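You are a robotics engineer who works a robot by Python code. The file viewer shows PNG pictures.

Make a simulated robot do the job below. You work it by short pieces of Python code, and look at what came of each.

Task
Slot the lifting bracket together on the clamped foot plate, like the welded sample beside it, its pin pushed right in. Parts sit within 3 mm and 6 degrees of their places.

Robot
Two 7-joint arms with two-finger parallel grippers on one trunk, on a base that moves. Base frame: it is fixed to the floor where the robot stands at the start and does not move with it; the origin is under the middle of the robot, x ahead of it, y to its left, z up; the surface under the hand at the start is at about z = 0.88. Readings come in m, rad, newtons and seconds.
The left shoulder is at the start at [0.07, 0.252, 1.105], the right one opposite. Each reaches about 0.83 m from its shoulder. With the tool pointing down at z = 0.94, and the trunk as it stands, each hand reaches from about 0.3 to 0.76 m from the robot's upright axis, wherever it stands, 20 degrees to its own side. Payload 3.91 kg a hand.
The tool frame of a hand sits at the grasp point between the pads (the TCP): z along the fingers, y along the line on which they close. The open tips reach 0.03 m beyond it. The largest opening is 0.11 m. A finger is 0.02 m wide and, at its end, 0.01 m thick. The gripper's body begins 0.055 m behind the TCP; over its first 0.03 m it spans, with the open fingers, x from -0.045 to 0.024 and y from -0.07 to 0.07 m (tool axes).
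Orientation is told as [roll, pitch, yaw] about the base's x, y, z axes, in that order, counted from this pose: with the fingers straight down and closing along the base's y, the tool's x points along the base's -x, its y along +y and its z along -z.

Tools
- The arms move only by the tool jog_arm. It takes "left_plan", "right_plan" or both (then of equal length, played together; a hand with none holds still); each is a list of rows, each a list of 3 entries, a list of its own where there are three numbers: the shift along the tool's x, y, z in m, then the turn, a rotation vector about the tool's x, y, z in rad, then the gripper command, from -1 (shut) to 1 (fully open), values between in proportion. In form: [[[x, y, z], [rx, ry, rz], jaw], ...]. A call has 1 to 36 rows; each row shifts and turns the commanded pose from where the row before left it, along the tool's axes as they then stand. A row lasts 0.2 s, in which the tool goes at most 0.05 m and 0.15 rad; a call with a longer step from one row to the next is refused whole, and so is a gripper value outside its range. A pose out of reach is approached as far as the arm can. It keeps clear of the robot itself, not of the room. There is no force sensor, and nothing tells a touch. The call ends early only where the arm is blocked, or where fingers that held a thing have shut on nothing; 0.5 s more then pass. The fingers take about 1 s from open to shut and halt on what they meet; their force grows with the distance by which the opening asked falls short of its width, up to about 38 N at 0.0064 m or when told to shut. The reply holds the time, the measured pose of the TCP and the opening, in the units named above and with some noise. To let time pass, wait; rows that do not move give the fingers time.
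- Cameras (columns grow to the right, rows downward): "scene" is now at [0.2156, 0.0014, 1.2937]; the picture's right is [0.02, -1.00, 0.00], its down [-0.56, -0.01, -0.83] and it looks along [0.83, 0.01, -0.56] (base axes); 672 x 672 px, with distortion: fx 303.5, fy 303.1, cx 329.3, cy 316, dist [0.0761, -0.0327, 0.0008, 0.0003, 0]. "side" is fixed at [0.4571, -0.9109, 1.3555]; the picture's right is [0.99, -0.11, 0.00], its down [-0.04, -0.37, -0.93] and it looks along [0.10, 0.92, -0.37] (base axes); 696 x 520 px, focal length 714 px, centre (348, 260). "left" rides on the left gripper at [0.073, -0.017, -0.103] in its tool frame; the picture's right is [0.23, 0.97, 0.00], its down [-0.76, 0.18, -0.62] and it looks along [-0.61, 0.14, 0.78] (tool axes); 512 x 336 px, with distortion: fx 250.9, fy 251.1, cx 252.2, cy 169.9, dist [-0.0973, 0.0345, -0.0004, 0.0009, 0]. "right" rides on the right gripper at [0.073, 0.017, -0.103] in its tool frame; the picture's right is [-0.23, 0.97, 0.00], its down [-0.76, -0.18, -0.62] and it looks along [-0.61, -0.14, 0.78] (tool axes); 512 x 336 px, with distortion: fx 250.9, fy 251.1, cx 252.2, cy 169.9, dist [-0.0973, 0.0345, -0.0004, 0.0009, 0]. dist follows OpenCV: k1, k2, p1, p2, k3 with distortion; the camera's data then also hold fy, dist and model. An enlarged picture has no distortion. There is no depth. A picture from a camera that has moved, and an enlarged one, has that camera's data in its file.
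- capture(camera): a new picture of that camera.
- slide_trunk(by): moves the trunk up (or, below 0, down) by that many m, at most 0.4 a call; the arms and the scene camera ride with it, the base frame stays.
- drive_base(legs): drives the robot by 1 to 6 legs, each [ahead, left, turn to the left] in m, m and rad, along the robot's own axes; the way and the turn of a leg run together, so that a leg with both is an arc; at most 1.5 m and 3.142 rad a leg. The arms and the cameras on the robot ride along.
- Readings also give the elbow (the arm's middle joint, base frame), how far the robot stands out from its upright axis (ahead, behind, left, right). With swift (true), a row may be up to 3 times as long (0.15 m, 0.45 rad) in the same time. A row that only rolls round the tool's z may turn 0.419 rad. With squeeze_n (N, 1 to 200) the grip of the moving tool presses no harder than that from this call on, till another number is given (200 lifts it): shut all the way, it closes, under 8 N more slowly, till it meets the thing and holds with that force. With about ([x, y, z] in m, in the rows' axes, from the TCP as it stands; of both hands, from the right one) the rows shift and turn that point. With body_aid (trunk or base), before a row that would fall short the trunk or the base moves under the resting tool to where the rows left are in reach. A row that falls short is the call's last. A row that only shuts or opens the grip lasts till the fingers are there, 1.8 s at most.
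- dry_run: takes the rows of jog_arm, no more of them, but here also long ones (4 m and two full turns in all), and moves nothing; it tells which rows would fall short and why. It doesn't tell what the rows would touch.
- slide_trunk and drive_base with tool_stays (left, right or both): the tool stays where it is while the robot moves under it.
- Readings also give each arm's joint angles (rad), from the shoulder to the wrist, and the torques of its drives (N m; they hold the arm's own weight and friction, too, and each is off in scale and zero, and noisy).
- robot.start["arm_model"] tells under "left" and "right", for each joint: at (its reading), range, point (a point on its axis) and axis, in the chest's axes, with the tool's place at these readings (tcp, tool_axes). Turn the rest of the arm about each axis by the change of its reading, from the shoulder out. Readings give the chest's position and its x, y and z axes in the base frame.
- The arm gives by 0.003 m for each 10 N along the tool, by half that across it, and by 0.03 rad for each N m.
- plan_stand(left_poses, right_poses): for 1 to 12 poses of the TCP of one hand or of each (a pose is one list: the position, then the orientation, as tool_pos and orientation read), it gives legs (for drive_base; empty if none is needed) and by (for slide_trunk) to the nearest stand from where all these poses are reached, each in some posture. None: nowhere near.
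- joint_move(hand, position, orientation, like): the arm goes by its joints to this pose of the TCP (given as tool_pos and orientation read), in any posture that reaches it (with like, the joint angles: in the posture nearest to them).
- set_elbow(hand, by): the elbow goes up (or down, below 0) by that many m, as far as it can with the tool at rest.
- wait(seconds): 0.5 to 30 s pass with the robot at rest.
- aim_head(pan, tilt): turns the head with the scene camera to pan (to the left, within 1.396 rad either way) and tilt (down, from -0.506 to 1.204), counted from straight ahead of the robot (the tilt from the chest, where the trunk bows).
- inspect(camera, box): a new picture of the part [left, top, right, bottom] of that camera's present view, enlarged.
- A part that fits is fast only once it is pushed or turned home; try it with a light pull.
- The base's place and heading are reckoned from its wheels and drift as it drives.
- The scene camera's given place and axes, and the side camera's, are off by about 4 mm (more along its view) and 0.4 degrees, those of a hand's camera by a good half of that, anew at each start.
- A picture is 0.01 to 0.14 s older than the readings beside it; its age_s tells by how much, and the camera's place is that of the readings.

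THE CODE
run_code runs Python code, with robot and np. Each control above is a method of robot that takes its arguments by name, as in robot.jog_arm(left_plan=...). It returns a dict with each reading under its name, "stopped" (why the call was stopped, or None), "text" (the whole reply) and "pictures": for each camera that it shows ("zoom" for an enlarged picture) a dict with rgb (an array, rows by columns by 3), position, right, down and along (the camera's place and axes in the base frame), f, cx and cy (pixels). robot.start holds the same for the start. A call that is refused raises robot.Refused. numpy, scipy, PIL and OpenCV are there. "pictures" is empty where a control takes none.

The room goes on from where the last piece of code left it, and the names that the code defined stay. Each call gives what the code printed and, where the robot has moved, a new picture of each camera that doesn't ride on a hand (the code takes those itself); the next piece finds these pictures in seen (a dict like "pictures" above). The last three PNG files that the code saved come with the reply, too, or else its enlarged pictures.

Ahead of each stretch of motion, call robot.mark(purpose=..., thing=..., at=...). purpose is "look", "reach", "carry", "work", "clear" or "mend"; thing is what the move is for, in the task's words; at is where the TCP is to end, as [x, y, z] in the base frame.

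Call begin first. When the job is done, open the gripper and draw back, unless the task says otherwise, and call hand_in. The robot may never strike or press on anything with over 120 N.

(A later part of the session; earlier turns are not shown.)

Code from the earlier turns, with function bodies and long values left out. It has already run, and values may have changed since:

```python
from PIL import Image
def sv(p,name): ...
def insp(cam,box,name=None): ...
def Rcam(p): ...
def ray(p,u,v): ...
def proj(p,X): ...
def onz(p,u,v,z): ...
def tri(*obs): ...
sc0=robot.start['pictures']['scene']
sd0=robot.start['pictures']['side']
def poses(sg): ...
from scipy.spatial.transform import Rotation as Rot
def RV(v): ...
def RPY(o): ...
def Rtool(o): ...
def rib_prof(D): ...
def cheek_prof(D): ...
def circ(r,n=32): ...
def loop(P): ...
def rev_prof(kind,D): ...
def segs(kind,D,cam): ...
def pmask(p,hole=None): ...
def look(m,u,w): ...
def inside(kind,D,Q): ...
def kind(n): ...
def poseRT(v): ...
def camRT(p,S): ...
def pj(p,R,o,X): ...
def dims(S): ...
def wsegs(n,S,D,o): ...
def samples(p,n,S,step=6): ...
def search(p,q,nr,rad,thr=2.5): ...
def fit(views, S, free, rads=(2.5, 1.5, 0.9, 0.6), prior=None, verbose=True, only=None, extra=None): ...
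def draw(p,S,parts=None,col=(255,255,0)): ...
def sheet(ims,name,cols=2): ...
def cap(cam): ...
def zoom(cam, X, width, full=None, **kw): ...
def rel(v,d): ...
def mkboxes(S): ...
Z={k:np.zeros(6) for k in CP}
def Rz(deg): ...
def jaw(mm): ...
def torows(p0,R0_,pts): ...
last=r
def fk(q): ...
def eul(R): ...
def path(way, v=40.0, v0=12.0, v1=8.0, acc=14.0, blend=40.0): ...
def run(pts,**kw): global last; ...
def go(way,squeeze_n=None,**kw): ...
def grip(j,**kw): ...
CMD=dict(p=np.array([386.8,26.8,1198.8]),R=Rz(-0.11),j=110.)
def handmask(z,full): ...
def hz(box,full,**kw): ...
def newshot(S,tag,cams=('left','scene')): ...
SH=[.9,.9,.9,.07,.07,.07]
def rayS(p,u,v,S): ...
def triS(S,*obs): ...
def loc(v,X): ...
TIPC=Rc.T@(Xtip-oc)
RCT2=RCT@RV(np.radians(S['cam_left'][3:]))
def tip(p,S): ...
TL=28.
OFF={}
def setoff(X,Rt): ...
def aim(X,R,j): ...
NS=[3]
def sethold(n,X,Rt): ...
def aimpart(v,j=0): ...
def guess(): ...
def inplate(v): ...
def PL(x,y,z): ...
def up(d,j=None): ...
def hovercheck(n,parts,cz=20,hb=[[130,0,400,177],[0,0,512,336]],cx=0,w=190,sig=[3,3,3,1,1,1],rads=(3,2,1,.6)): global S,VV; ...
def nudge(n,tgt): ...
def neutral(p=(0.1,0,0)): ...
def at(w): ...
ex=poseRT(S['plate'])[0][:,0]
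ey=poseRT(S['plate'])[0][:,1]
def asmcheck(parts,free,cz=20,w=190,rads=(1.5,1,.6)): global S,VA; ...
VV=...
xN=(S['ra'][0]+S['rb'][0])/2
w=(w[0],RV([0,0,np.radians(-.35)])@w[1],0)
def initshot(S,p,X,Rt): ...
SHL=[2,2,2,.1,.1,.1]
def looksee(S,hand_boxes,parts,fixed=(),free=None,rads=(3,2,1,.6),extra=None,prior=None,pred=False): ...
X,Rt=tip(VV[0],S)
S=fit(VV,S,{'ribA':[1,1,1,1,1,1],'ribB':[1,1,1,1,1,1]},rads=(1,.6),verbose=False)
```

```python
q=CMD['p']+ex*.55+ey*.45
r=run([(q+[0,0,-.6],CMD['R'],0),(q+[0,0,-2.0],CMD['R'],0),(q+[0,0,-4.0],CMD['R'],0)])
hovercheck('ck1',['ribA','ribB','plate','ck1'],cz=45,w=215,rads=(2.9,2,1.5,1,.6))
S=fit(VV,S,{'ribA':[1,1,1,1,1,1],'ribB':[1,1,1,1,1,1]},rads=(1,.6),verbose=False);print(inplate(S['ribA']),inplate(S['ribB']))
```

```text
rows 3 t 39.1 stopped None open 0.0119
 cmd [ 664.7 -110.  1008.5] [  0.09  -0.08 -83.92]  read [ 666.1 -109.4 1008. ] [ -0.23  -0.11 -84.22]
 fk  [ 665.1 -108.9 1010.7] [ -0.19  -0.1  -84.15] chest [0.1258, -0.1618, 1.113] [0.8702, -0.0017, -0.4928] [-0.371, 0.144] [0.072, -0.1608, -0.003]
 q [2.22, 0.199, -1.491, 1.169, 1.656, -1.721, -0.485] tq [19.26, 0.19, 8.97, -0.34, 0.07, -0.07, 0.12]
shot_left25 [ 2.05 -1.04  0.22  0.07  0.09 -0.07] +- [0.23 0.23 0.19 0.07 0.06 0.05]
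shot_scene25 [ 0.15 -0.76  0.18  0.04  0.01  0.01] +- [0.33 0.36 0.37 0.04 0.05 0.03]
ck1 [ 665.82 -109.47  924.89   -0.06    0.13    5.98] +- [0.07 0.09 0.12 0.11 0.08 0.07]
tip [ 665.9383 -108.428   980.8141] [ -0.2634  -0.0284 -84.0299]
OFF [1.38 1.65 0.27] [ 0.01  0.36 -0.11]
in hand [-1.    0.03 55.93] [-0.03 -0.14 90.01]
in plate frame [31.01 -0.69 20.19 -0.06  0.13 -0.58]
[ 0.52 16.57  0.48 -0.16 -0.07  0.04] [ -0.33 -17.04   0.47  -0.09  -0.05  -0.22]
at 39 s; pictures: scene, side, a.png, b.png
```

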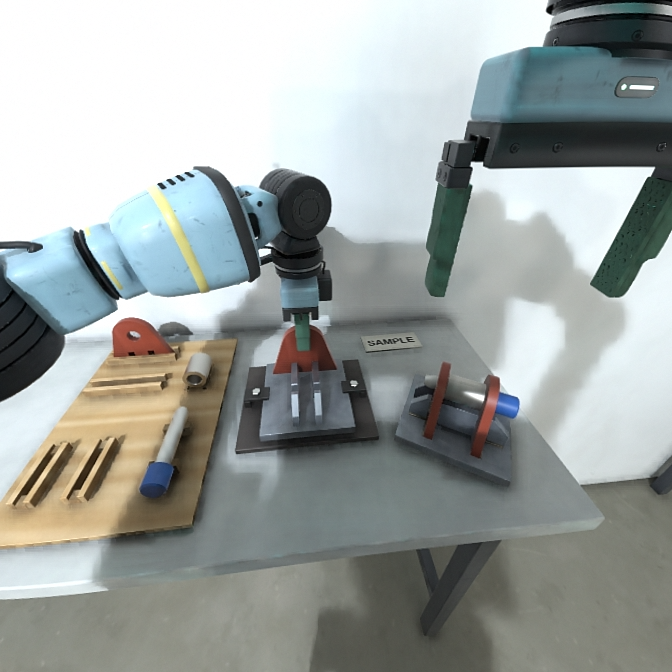

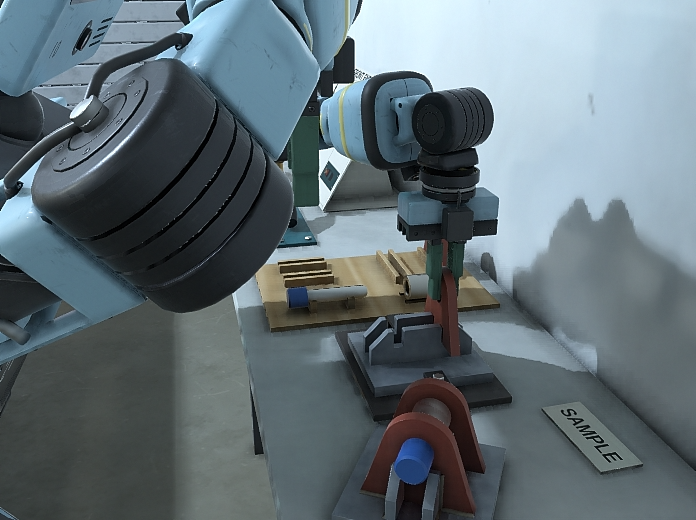

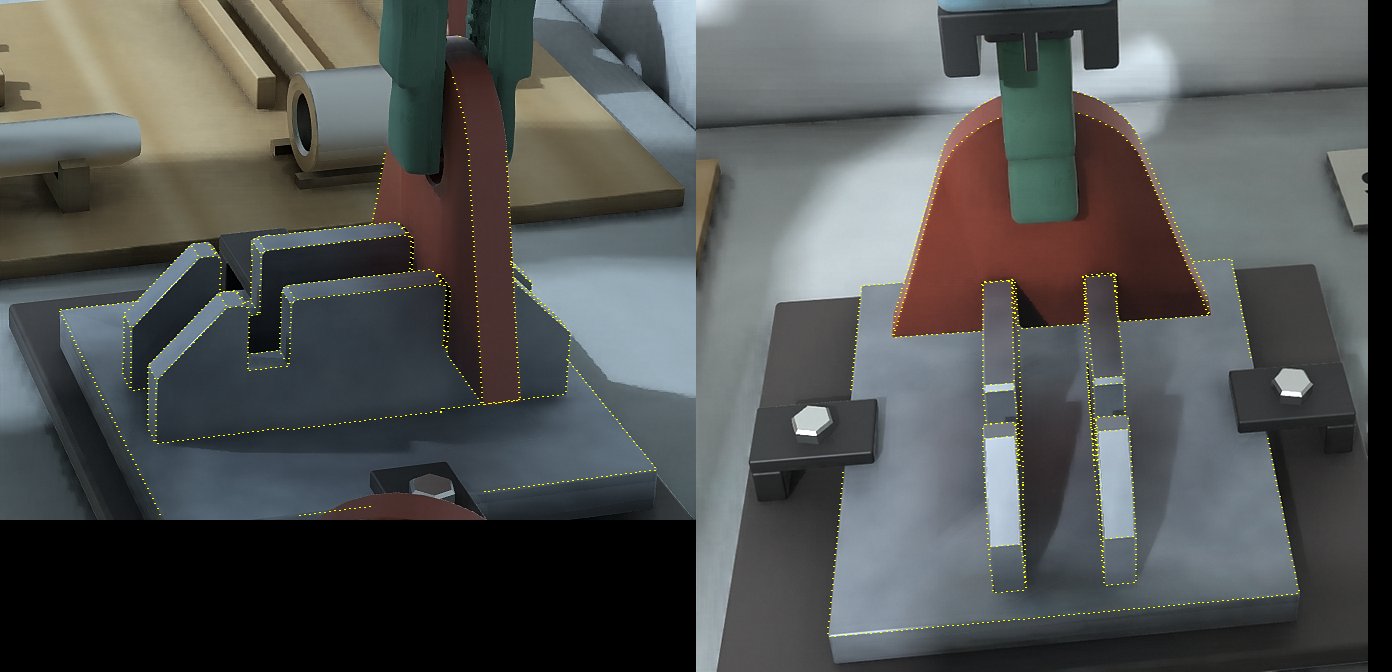

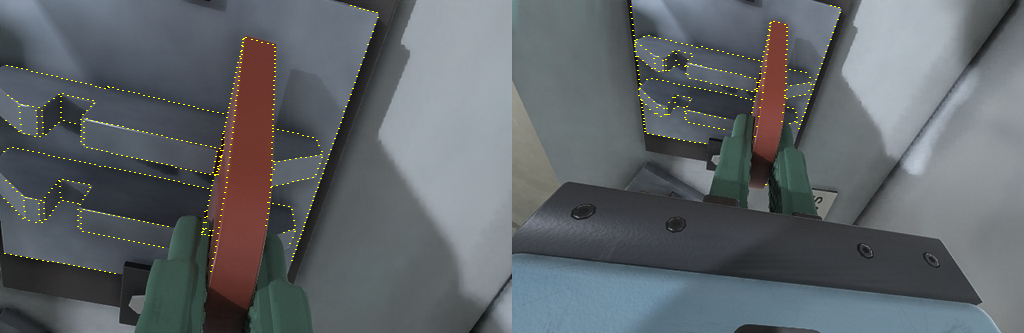

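```python
r=run([nudge('ck1',[31.1,-.35,z]) for z in(17.5,14.5,11)])
hovercheck('ck1',['ribA','ribB','plate','ck1'],cz=40,w=215,rads=(3,2,1.5,1,.6))
if inplate(S['ck1'])[2]<12.7:
    r=run([nudge('ck1',[31.1,-.35,z]) for z in(7,3,0.8,-0.8)])
    hovercheck('ck1',['ribA','ribB','plate','ck1'],cz=40,w=215,rads=(3,2,1.5,1,.6))
S=fit(VV,S,{'ribA':[1,1,1,1,1,1],'ribB':[1,1,1,1,1,1]},rads=(1,.6),verbose=False);print(inplate(S['ribA']),inplate(S['ribB']))
```

```text
rows 3 t 40.5 stopped None open 0.0119
 cmd [ 664.7 -109.7  999.4] [  0.09  -0.08 -83.92]  read [ 664.5 -109.5  999.7] [ -0.11  -0.17 -84.  ]
 fk  [ 664.6 -107.7 1002.4] [  0.07  -0.16 -84.01] chest [0.126, -0.1618, 1.113] [0.8701, -0.0016, -0.4929] [-0.371, 0.144] [0.072, -0.1608, -0.003]
 q [2.206, 0.209, -1.494, 1.189, 1.644, -1.707, -0.475] tq [19.44, 0.04, 9.29, 0.76, 0.4, -0.24, 0.17]
shot_left26 [ 2.5  -0.97  0.34  0.14  0.07 -0.03] +- [0.24 0.21 0.17 0.07 0.07 0.05]
shot_scene26 [ 0.3  -0.66  0.23  0.05  0.02  0.01] +- [0.32 0.35 0.37 0.04 0.05 0.03]
ck1 [ 665.1  -108.88  915.54   -0.06    0.03    5.91] +- [0.07 0.09 0.13 0.11 0.08 0.08]
tip [ 665.2284 -108.0457  971.1967] [ -0.1832  -0.0655 -84.0676]
OFF [ 0.57  1.69 -0.16] [-0.02  0.27 -0.15]
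in hand [-0.76 -0.03 55.66] [ 0.01 -0.15 89.98]
in plate frame [30.36 -0.02 10.84 -0.06  0.03 -0.64]
rows 4 t 41.5 stopped None open 0.0119
 cmd [ 665.5 -109.9  987.7] [  0.09  -0.08 -83.92]  read [ 664.1 -110.1  989.1] [ -0.11  -0.06 -84.  ]
 fk  [ 665.7 -108.4  990.9] [ -0.07  -0.16 -83.95] chest [0.1252, -0.1624, 1.113] [0.8704, -0.0016, -0.4924] [-0.371, 0.144] [0.072, -0.1608, -0.003]
 q [2.187, 0.208, -1.499, 1.189, 1.632, -1.693, -0.475] tq [18.42, -1.39, 8.38, 0.56, 0.1, 0.14, 0.16]
shot_left27 [ 3.04 -1.2   0.12  0.12  0.1  -0.06] +- [0.23 0.2  0.16 0.07 0.07 0.05]
shot_scene27 [ 0.41 -0.71  0.06  0.05  0.02  0.01] +- [0.31 0.35 0.37 0.04 0.05 0.03]
ck1 [ 665.94 -109.01  905.21    0.05   -0.02    6.04] +- [0.07 0.09 0.13 0.12 0.08 0.08]
tip [ 666.0255 -108.2902  960.9785] [ -0.1237   0.0314 -83.9535]
OFF [0.57 1.64 1.26] [ 0.09  0.23 -0.03]
in hand [-0.73 -0.04 55.77] [ 0.02 -0.14 89.99]
in plate frame [31.18 -0.24  0.52  0.05 -0.02 -0.51]
[ 0.19 16.56  0.46 -0.27 -0.03 -0.04] [ -0.24 -17.07   0.46  -0.07  -0.04  -0.25]
at 42 s; pictures: scene, side, a.png, b.png
```

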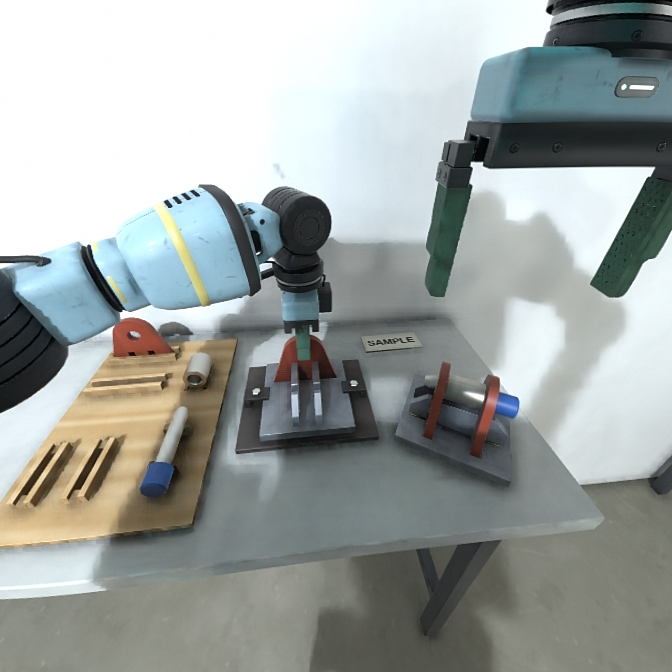

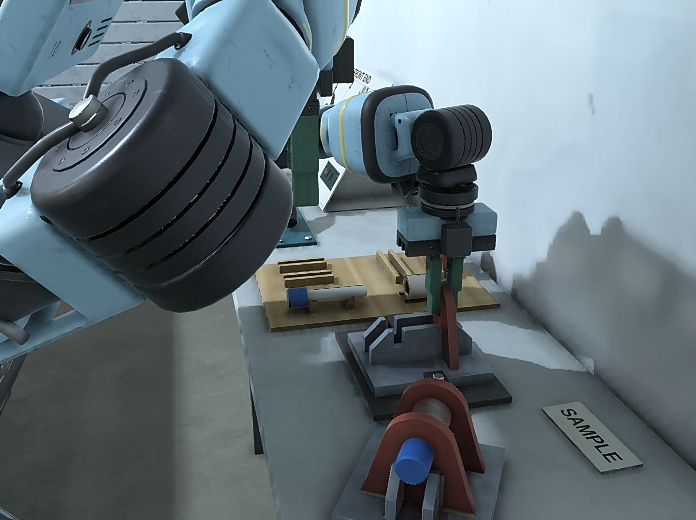

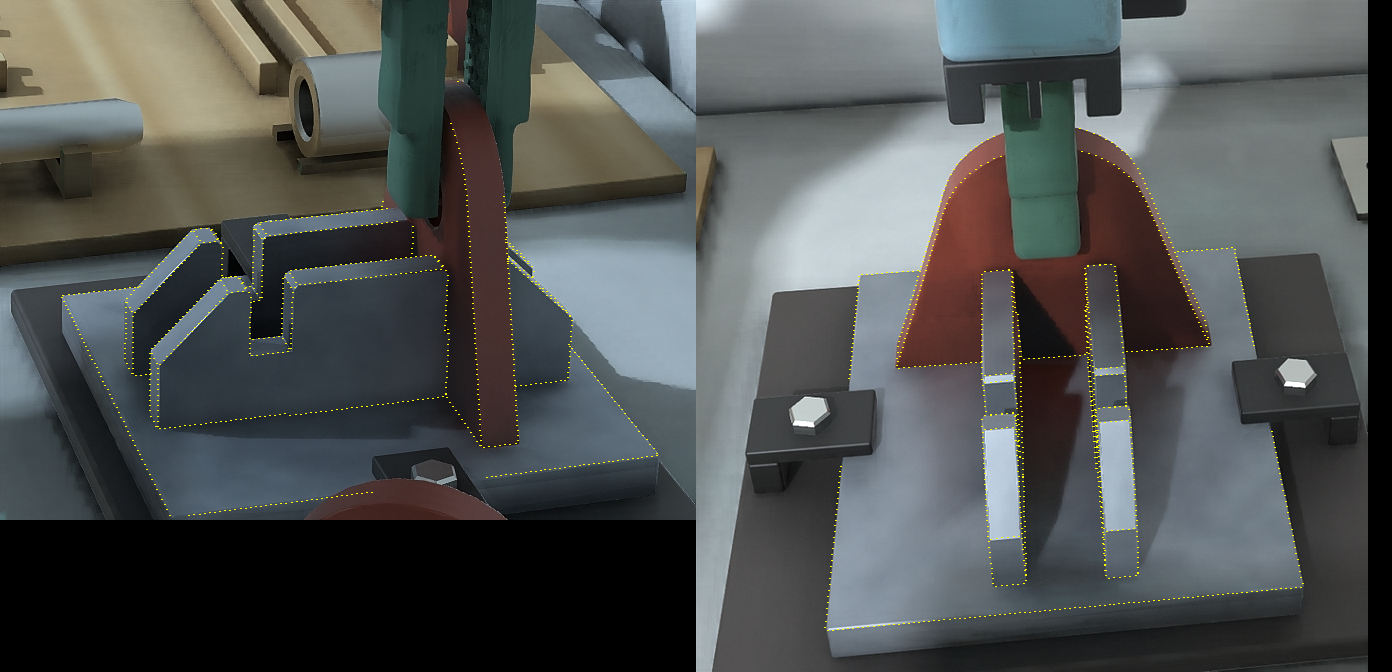

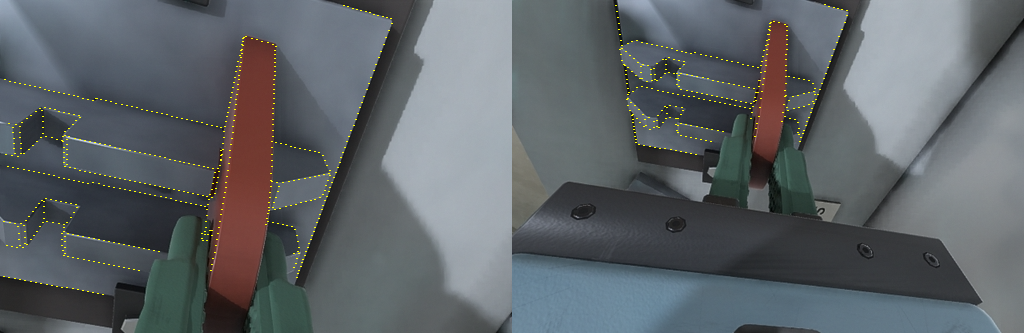

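```python
sc0['cam']='scene';sc0['stand']=0;sc0['shot']='scene0';sd0['cam']='side'
wm=triS(S,(sc0,372,163),(sd0,591,103))[0];print('wall gap',(wm-S['ck2'][:3])@ex)
robot.mark(purpose='clear',thing='first cheek plate',at=at(up(56)))
grip(30)
OFF['p']=np.array([1.2,.9,0.7]);OFF['R']=RV(np.radians([-.05,.25,-.1]))
RC=Rz(6.57-90)
g=rel(S['ck2'],[0,0,56])[:3]
robot.mark(purpose='reach',thing='second cheek plate',at=at(aim(g,RC,0)))
pts=path([up(58),aim(g+[0,0,64],RC,34),aim(g,RC,30)],blend=22)
d=robot.dry_run(left_plan=torows(CMD['p'],CMD['R'],pts));print(d['text'])
if 'every row is in reach' in d['text']:
    r=run(pts)
    S,VV=looksee(S,[[100,0,420,210],[0,0,512,336]],['ck2','pin'],fixed=[('side',[734,200,960],200,None)])
    X,Rt=tip(VV[0],S);print('tip',X,eul(Rt),loc(S['ck2'],X));setoff(X,Rt)
    sheet([draw(p,S) for p in VV],'a.png')
    asmcheck(['plate','ribA','ribB','ck1'],['ribA','ribB','ck1'],cz=40,w=215)
```

```text
wall gap 85.44097263334594
rows 1 t 42.7 stopped None open 0.0298
 cmd [ 665.5 -109.9  987.7] [  0.09  -0.08 -83.92]  read [ 666.  -111.2  986.2] [ -0.11  -0.17 -84.  ]
 fk  [ 665.8 -108.8  989.2] [  0.12  -0.11 -83.97] chest [0.1252, -0.1624, 1.1129] [0.8703, -0.0016, -0.4924] [-0.371, 0.144] [0.072, -0.1608, -0.003]
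 q [2.185, 0.208, -1.501, 1.192, 1.628, -1.689, -0.473] tq [16.99, -0.27, 7.58, 0.67, 0.11, -0.03, 0.17]
every row is in reach
rows 14 t 45.9 stopped None open 0.0298
 cmd [732.9 205.1 972. ] [  0.25   0.02 -83.33]  read [733.6 203.3 972.2] [  0.11  -0.06 -83.42]
 fk  [734.3 204.7 968.2] [ -0.05  -0.09 -83.49] chest [0.1243, -0.1621, 1.1156] [0.8723, -0.0016, -0.489] [-0.371, 0.144] [0.072, -0.1608, -0.003]
 q [2.147, 0.616, -1.506, 0.888, 1.548, -1.682, -1.183] tq [17.33, -1.85, 6.44, 1.16, 0.14, -0.06, 0.16]
shot_left28 [ 1.81 -1.61 -1.07 -0.01 -0.04 -0.04] +- [0.23 0.44 0.59 0.1  0.08 0.08]
tip [734.9637 203.4052 942.2585] [  0.0342  -0.072  -83.4745] [ 0.5778 -2.6797 53.607 ]
OFF [ 2.06 -1.66 -1.69] [-0.12  0.21 -0.14]
ribA [ 0.16 16.66  0.41 -0.21 -0.08 -0.06]
ribB [ -0.28 -17.06   0.44  -0.03  -0.03  -0.27]
ck1 [31.27 -0.54  0.39 -0.03 -0.11 -0.57]
at 46 s; pictures: scene, side, a.png
```

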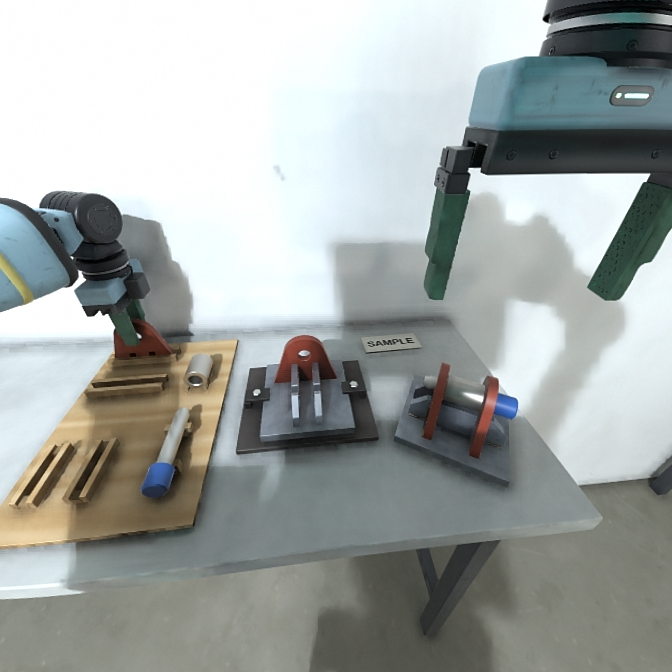

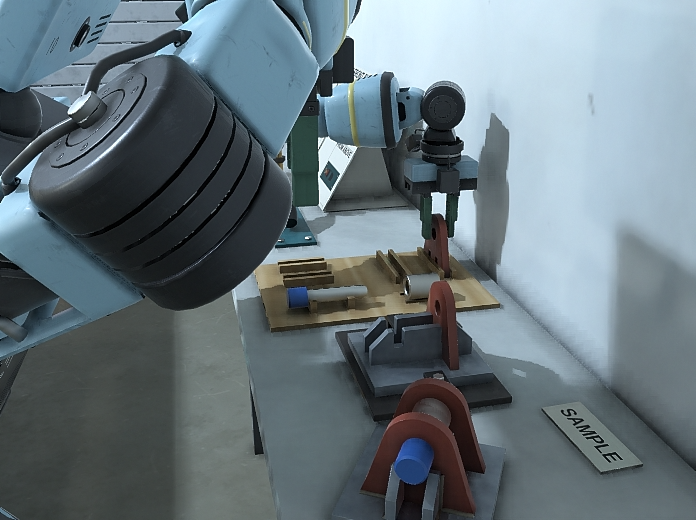

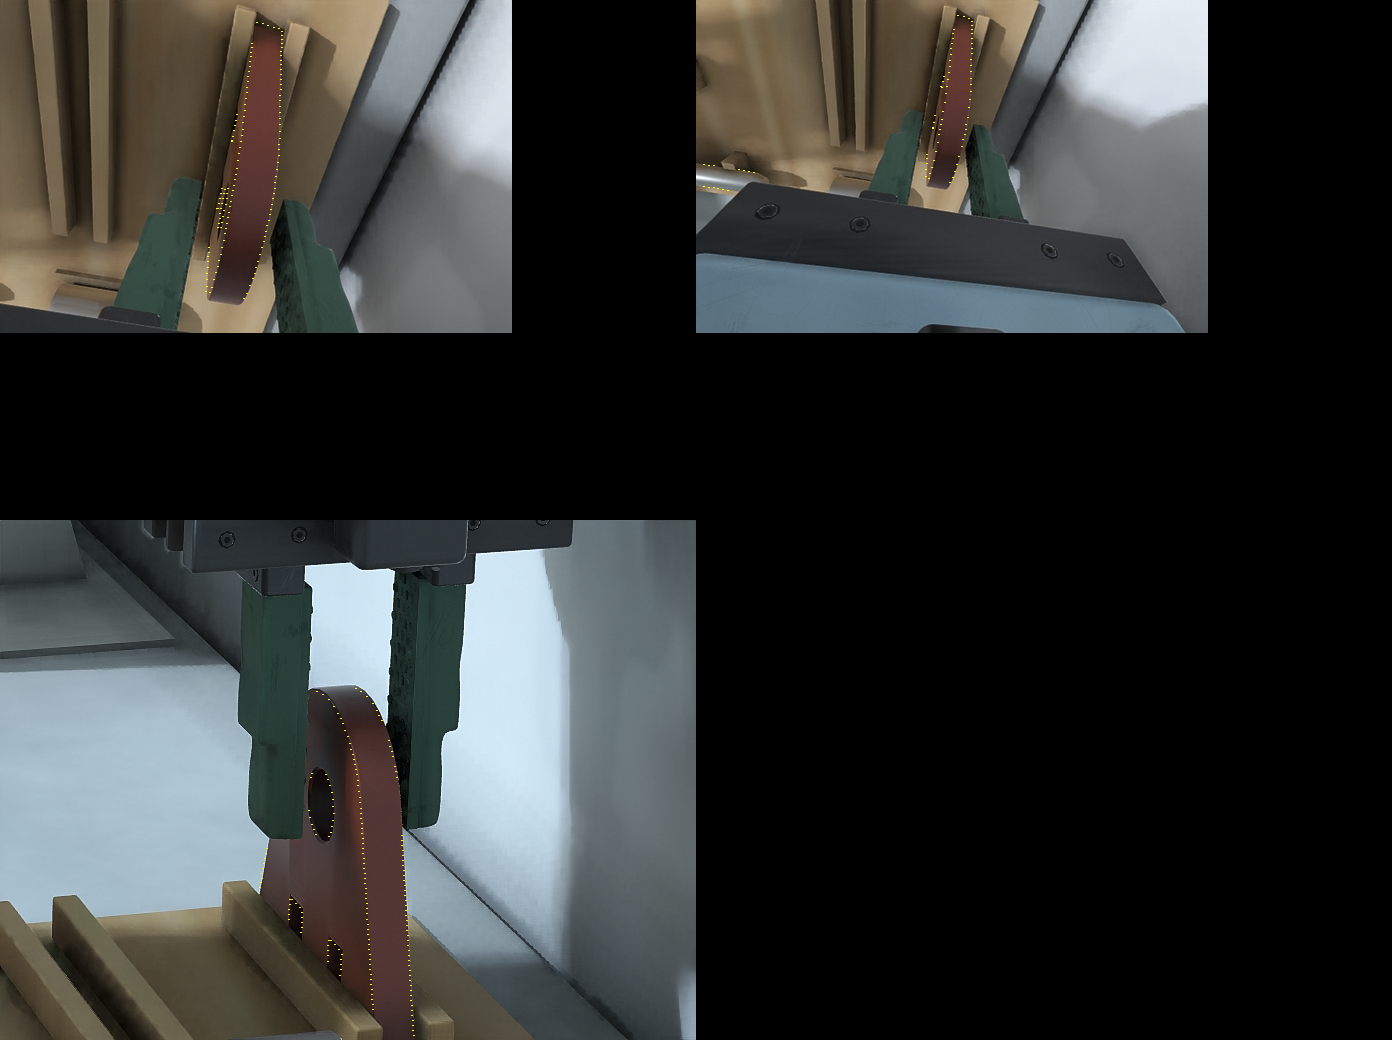

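```python
q=CMD['p']-ex*.5+ey*2.0+[0,0,1]
run([(q,CMD['R'],18),(q,CMD['R'],0),(q,CMD['R'],0)])
S,VV=looksee(S,[[100,0,420,210],[0,0,512,336]],['ck2','pin'],fixed=[('side',[734,200,945],200,None),('scene',[700,150,930],260,['ck2','tube'])],free={'ck2':[1,1,1,0,1,1]})
X,Rt=tip(VV[0],S);print('tip',X,eul(Rt),loc(S['ck2'],X));setoff(X,Rt);sethold('ck2',X,Rt)
def PLy(x,y,z,yw): v=PL(x,y,z);v[5]+=yw;return v
if 0.009<last['left_gripper_width']<0.013:
    OFF['p']=np.array([1.4,2.2,0.]);OFF['R']=RV(np.radians([0,.2,-.05]))
    robot.mark(purpose='carry',thing='second cheek plate',at=at(aimpart(PL(-xN,0,0))))
    pts=path([up(66),aimpart(PL(-22,125,62)),aimpart(PLy(-xN,0,62,-.3)),aimpart(PLy(-xN,0,48.5,-.3))],blend=28,v=32)
    d=robot.dry_run(left_plan=torows(CMD['p'],CMD['R'],pts));print(d['text'])
    if 'every row is in reach' in d['text']:
        r=run(pts)
        if not r['stopped']: hovercheck('ck2',['ribA','ribB','plate','ck1','ck2'],cz=50,w=230,cx=-10,rads=(4,3,2,1,.6))
```

```text
rows 3 t 46.8 stopped None open 0.0119
 cmd [732.2 207.  973. ] [  0.25   0.02 -83.33]  read [734.1 205.8 972.2] [  0.11  -0.06 -83.54]
 fk  [733.8 206.3 969.9] [  0.02  -0.17 -83.61] chest [0.1243, -0.1624, 1.1156] [0.8722, -0.0016, -0.4891] [-0.371, 0.144] [0.072, -0.1609, -0.003]
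 q [2.149, 0.62, -1.504, 0.89, 1.548, -1.684, -1.187] tq [17.34, -0.2, 6.12, 0.42, -0.21, -0.26, 0.13]
shot_left30 [ 2.5  -1.52 -0.42 -0.01 -0.04 -0.  ] +- [0.3  0.5  0.7  0.1  0.09 0.1 ]
shot_scene30 [ 0.21 -0.35  0.14  0.    0.    0.01] +- [0.57 0.51 0.62 0.05 0.05 0.05]
ck2 [733.92 206.53 889.05   0.    -0.06   6.42] +- [0.11 0.25 0.21 0.   0.11 0.1 ]
tip [734.4402 204.7364 943.6183] [  0.2142  -0.1175 -83.4932] [ 0.3743 -1.8454 54.5725]
OFF [ 2.17 -2.25 -1.33] [-0.14  0.02 -0.16]
in hand [ 1.96 -0.52 54.57] [ 0.12  0.16 89.91]
every row is in reach
rows 16 t 50.6 stopped None open 0.0119
 cmd [ 603.2 -119.8 1035.8] [  0.36  -0.14 -83.6 ]  read [ 603.4 -122.5 1034.3] [  0.    -0.06 -83.54]
 fk  [ 604.4 -121.3 1033.7] [ -0.05  -0.15 -83.63] chest [0.1246, -0.1622, 1.1153] [0.872, -0.0016, -0.4895] [-0.371, 0.144] [0.072, -0.1608, -0.003]
 q [2.257, 0.265, -1.457, 1.44, 1.719, -1.747, -0.26] tq [18.45, 0.18, 10.25, -0.75, 0.18, -0.17, 0.11]
shot_left31 [ 2.09  0.15  0.92  0.03  0.06 -0.05] +- [0.21 0.27 0.17 0.07 0.05 0.05]
shot_scene31 [ 0.44 -0.16 -0.26  0.   -0.    0.01] +- [0.34 0.37 0.36 0.05 0.05 0.04]
ck2 [ 604.62 -120.92  952.22    0.16   -0.01    6.52] +- [0.06 0.08 0.12 0.11 0.08 0.07]
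tip [ 604.7291 -121.1221 1007.7535] [ -0.0113  -0.0886 -83.5704]
OFF [ 1.51 -1.26 -0.01] [0.01 0.37 0.03]
in hand [ 0.3  -0.08 55.53] [ 0.25 -0.02 90.09]
in plate frame [-31.1   -5.07  47.53   0.16  -0.01  -0.03]
at 51 s; pictures: scene, side, a.png, b.png
```

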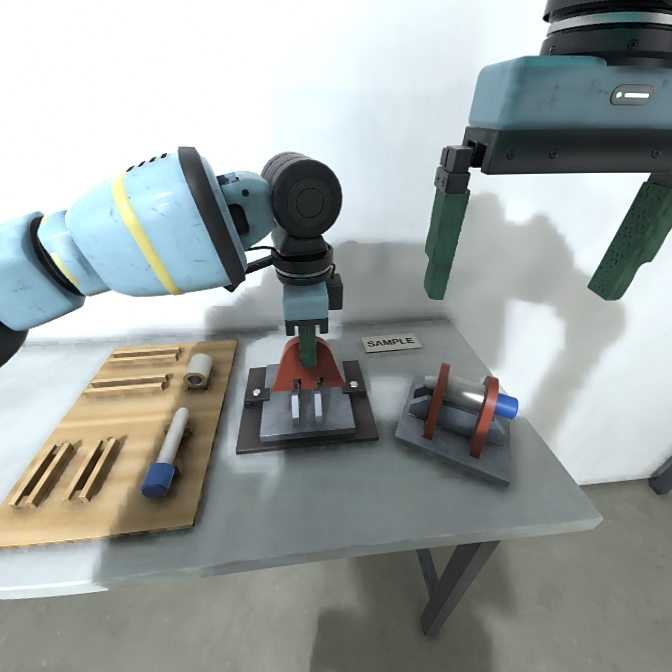

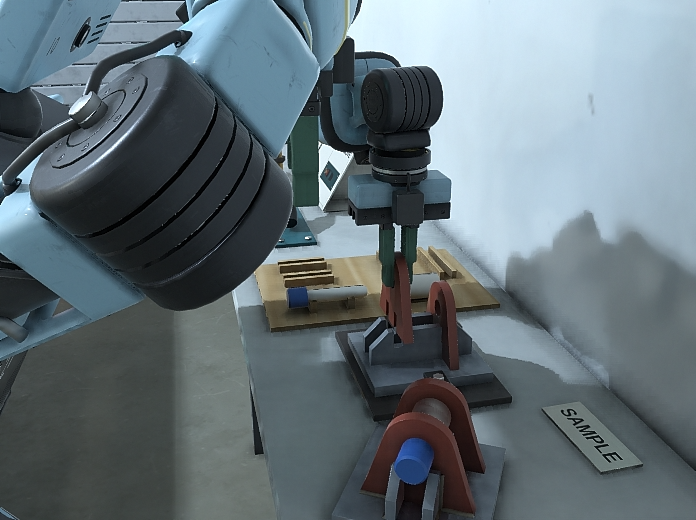

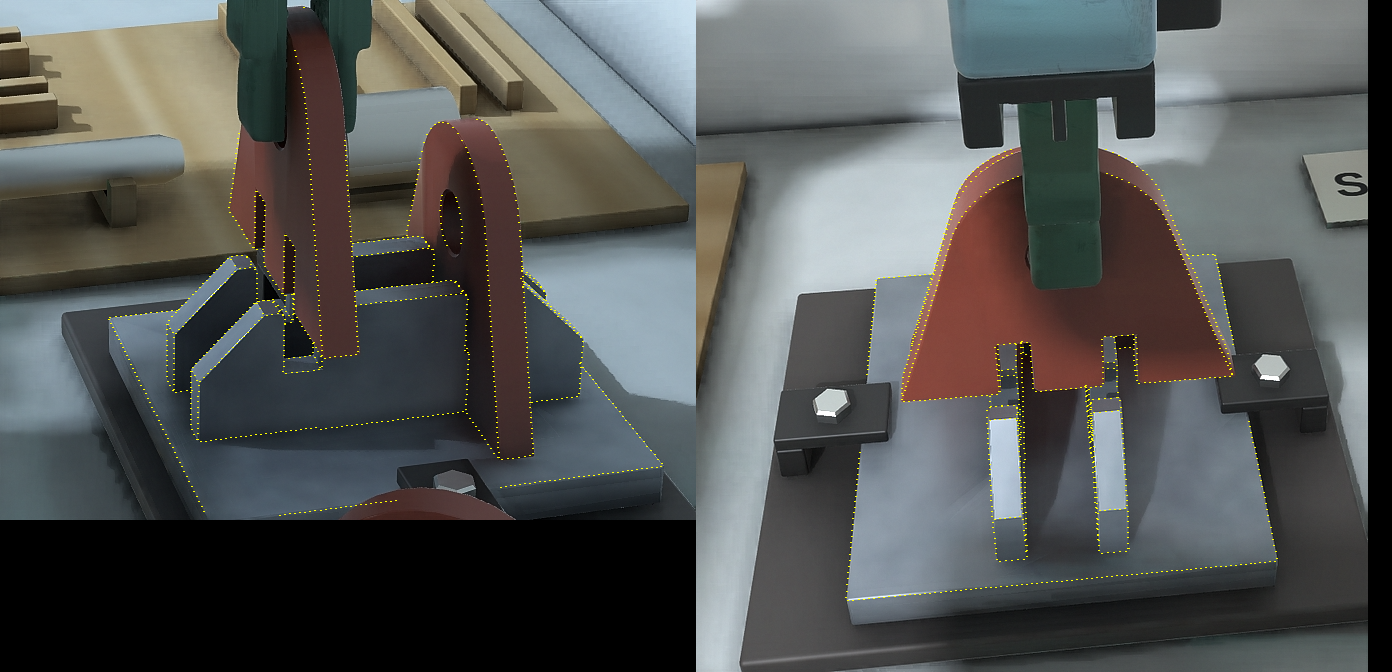

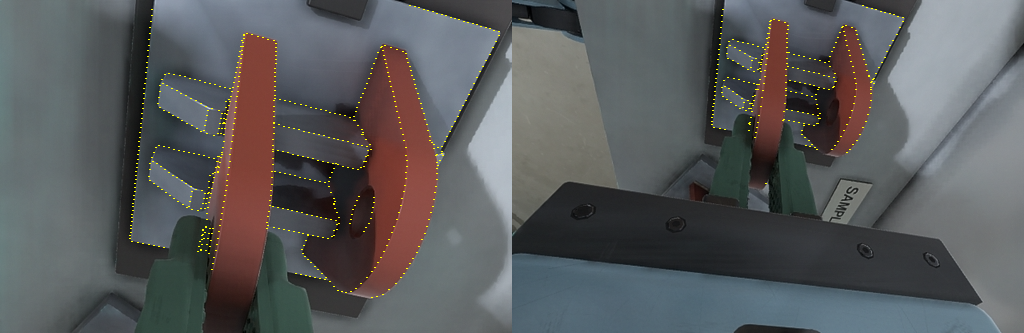

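```python
r=run([nudge('ck2',[-xN,y,z]) for y,z in((-.6,46.8),(-.25,44),(-.25,37),(-.25,29),(-.25,24.5))])
hovercheck('ck2',['ribA','ribB','plate','ck1','ck2'],cz=45,w=215,cx=-10,rads=(3,2,1,.6))
S=fit(VV,S,{'ribA':[1,1,1,1,1,1],'ribB':[1,1,1,1,1,1]},rads=(1,.6),verbose=False);print(inplate(S['ribA']),inplate(S['ribB']))
```

```text
rows 5 t 51.9 stopped None open 0.0119
 cmd [ 602.7 -115.  1012.7] [  0.36  -0.14 -83.6 ]  read [ 603.4 -115.2 1013.3] [  0.    -0.06 -83.42]
 fk  [ 603.8 -113.4 1012.4] [  0.06  -0.09 -83.45] chest [0.1255, -0.1631, 1.1164] [0.8716, -0.0016, -0.4901] [-0.371, 0.144] [0.072, -0.1608, -0.003]
 q [2.236, 0.297, -1.491, 1.484, 1.705, -1.705, -0.253] tq [17.7, -0.64, 10.45, -0.52, 0.21, -0.15, 0.09]
shot_left32 [ 2.8   0.74  0.16 -0.02  0.04 -0.09] +- [0.22 0.26 0.16 0.08 0.06 0.05]
shot_scene32 [ 0.15 -0.53  0.21  0.02  0.01  0.01] +- [0.31 0.36 0.36 0.04 0.05 0.03]
ck2 [ 603.93 -115.15  930.46   -1.13    0.05    6.11] +- [0.07 0.11 0.13 0.14 0.08 0.08]
tip [ 603.961  -113.3117  986.1349] [ -0.0075  -0.0416 -83.5448]
OFF [1.21 1.72 1.4 ] [0.06 0.37 0.06]
in hand [-1.78 -0.23 55.68] [-1.09  0.04 89.65]
in plate frame [-31.12   0.74  25.76  -1.13   0.05  -0.45]
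[ 0.09 16.64  0.39 -0.22 -0.02 -0.08] [ -0.32 -17.05   0.49   0.    -0.04  -0.29]
at 52 s; pictures: scene, side, a.png, b.png
```

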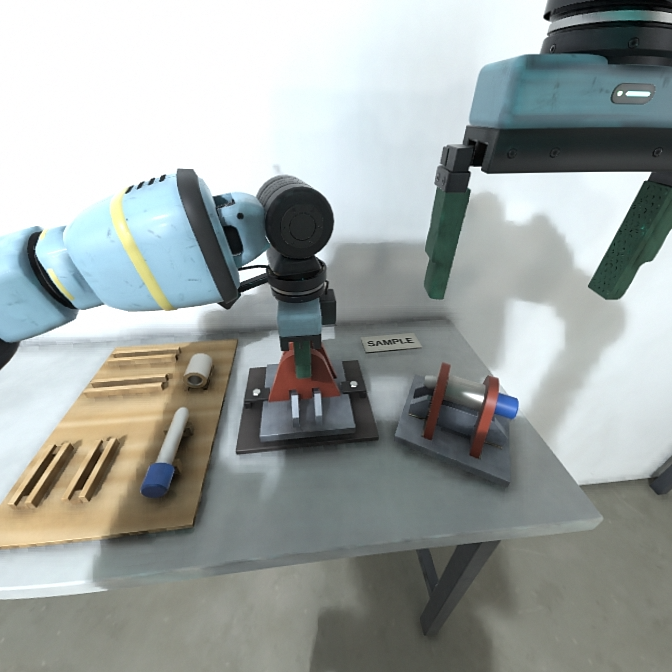

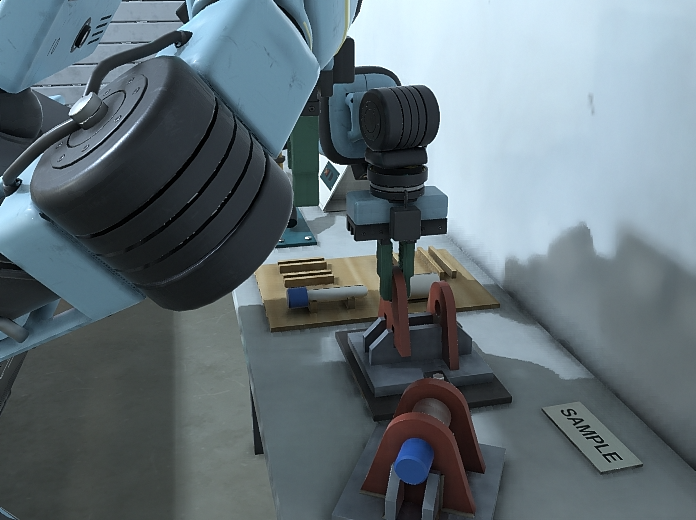

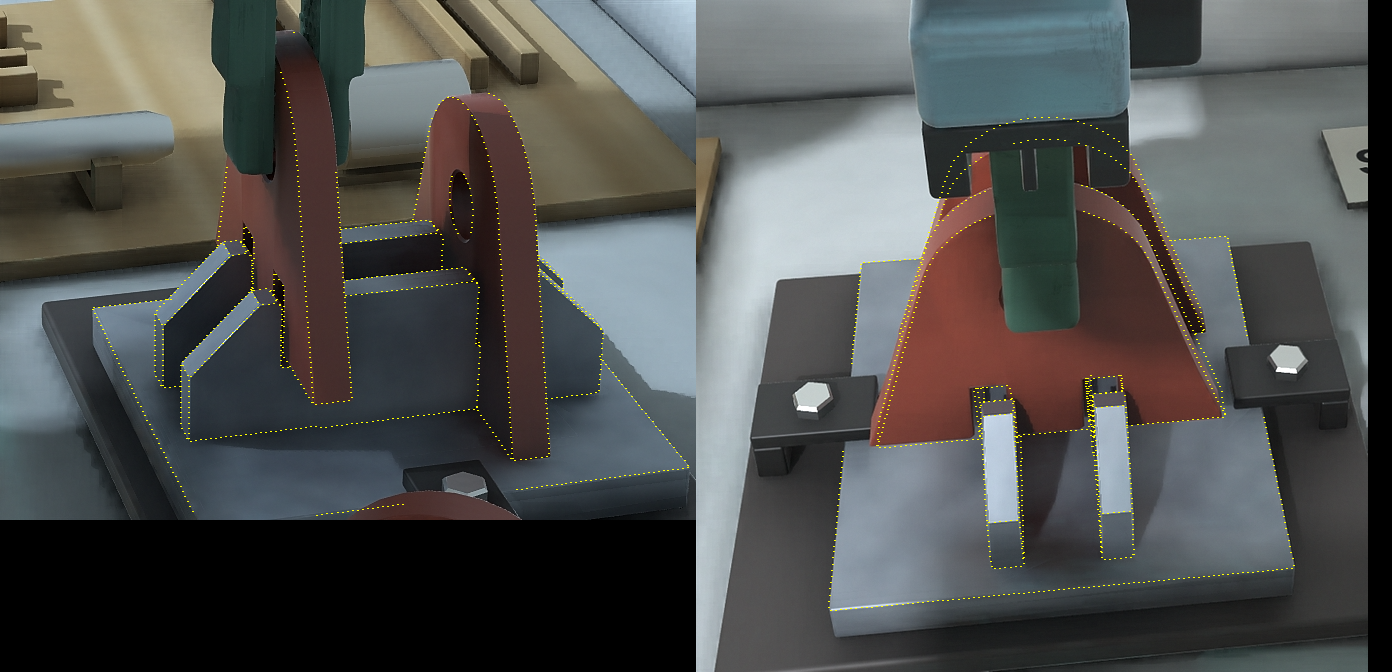

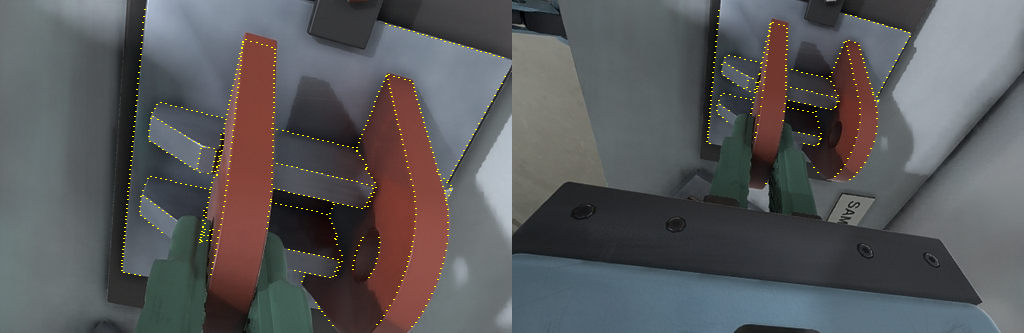

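```python
X,Rt=tip(VV[0],S)
S['ck2']=np.r_[X+Rt@np.array([0.3,-0.08,55.53]),0.16,0,6.5]
S['chb'][0]=6;S['cW'][0]=53
S=fit(VV+VA,S,{'ck2':[1,1,1,1,1,1],'ck1':[1,1,1,1,1,1],'cW':2,'chb':4,'chc':1,'chh':1,'csd':1,'cR':.5,'csa':.3,'csb':.3,'shot_left32':SHL,'shot_scene32':SH},rads=(1.5,1.2,.8,.6,.5),prior=Z)
X,Rt=tip(VV[0],S);setoff(X,Rt);sethold('ck2',X,Rt);print(inplate(S['ck2']),inplate(S['ck1']))
Image.fromarray(draw(VV[3],S)[300:520,150:550]).resize((1200,660),Image.BICUBIC).save('a.png');sheet([draw(p,S) for p in (VV[0],VV[2])],'b.png')
```

```text
ck2 [ 603.84 -113.34  930.69    0.03   -0.01    6.49] +- [0.06 0.08 0.12 0.1  0.08 0.07]
ck1 [ 665.93 -109.3   905.19    0.01   -0.05    6.07] +- [0.07 0.06 0.1  0.08 0.07 0.07]
shot_left32 [ 2.76  0.69  0.16 -0.01  0.04 -0.08] +- [0.21 0.26 0.17 0.08 0.06 0.05]
shot_scene32 [ 0.16 -0.45 -0.08  0.02 -0.01 -0.  ] +- [0.32 0.36 0.36 0.04 0.05 0.03]
{'cW': 54.73, 'chb': -1.47, 'chc': 58.55, 'chh': 58.83, 'csd': 22.36, 'cR': 33.7, 'csa': 11.51, 'csb': 22.7}
OFF [1.2  1.7  1.38] [0.07 0.37 0.07]
in hand [ 0.03 -0.1  55.43] [ 0.06 -0.01 90.02]
[-31.01   2.55  26.     0.03  -0.01  -0.06] [31.14 -0.53  0.5   0.01 -0.05 -0.49]
at 52 s; pictures: a.png, b.png
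```

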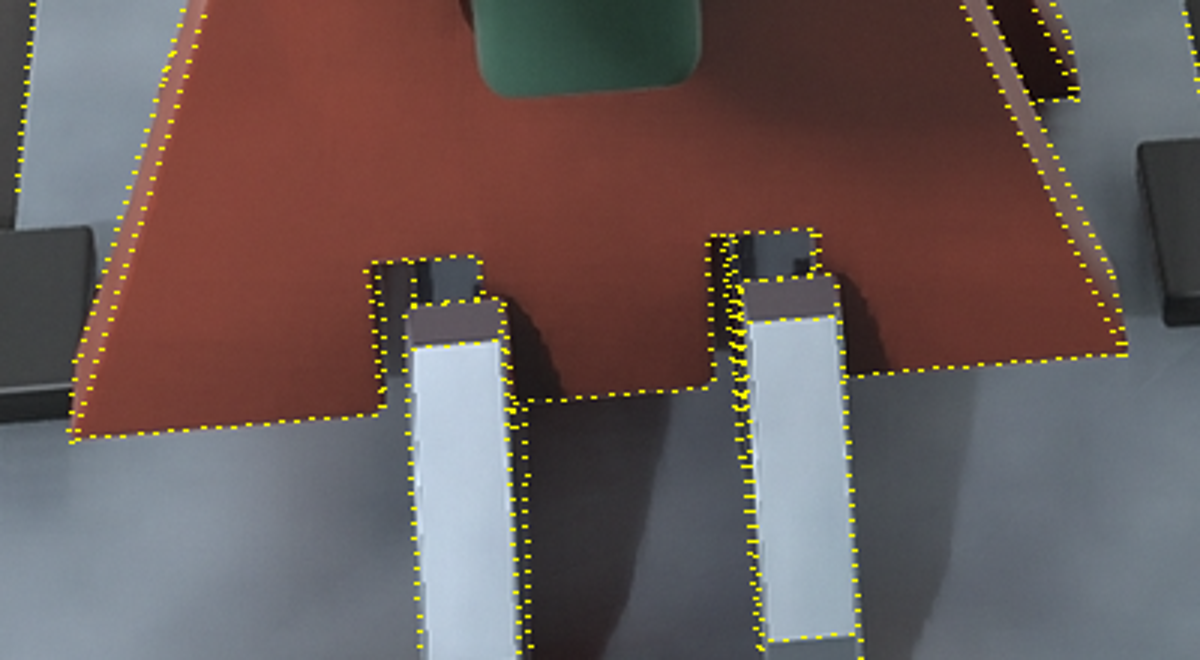

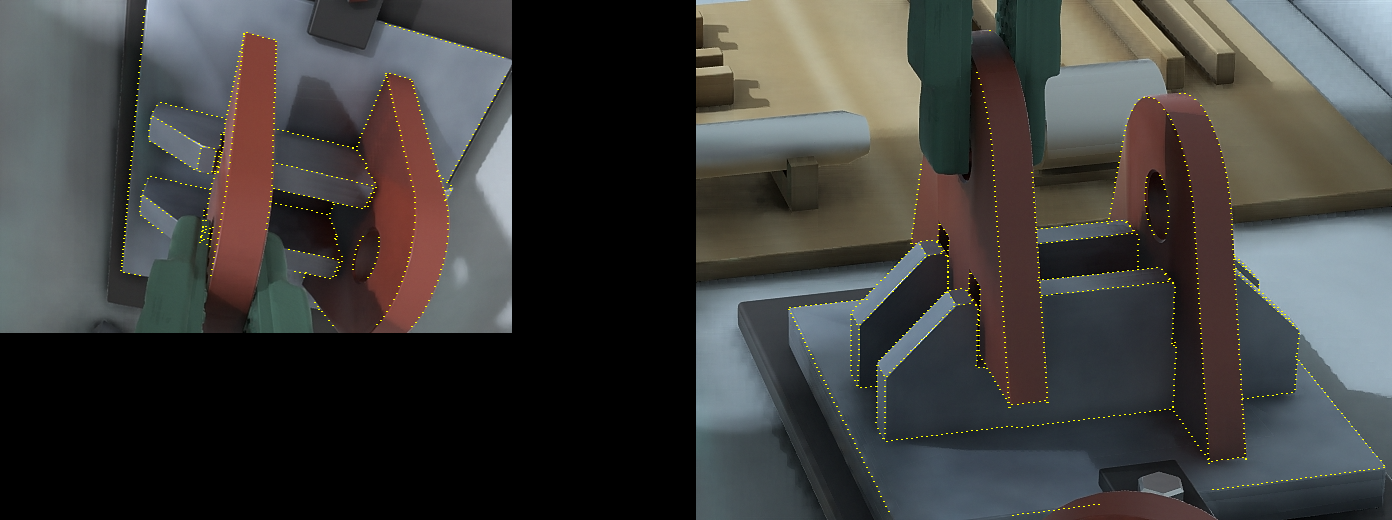

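```python
r=run([nudge('ck2',[-xN,y,z]) for y,z in((0.3,25),(-.15,23.2))])
hovercheck('ck2',['ribA','ribB','plate','ck1','ck2'],cz=45,w=215,cx=-10,rads=(3,2,1,.6),sig=[3,3,3,.2,.3,.5])
```

```text
rows 2 t 53.0 stopped None open 0.0119
 cmd [ 603.1 -117.7 1009.9] [  0.36  -0.14 -83.6 ]  read [ 604.2 -118.9 1010.4] [  0.     0.06 -83.42]
 fk  [ 603.9 -117.3 1009.7] [  0.04  -0.01 -83.64] chest [0.1255, -0.163, 1.1164] [0.8716, -0.0016, -0.4901] [-0.371, 0.144] [0.072, -0.1608, -0.003]
 q [2.231, 0.286, -1.492, 1.477, 1.7, -1.703, -0.253] tq [18.47, -0.81, 10.43, -0.24, 0.22, 0.15, 0.11]
shot_left33 [ 2.66  0.93  0.87  0.    0.03 -0.12] +- [0.2  0.24 0.15 0.07 0.06 0.05]
shot_scene33 [ 0.1  -0.14 -0.18  0.   -0.02 -0.02] +- [0.31 0.35 0.34 0.04 0.04 0.03]
ck2 [ 604.47 -116.36  927.4     0.08   -0.02    6.52] +- [0.06 0.07 0.11 0.09 0.07 0.07]
tip [ 604.565  -116.4176  982.8456] [ -0.004    0.0428 -83.4994]
OFF [1.52 1.26 0.91] [0.14 0.38 0.11]
in hand [ 0.02 -0.08 55.45] [ 0.04 -0.02 90.02]
in plate frame [-30.73  -0.53  22.7    0.08  -0.02  -0.03]
at 53 s; pictures: scene, side, a.png, b.png
```

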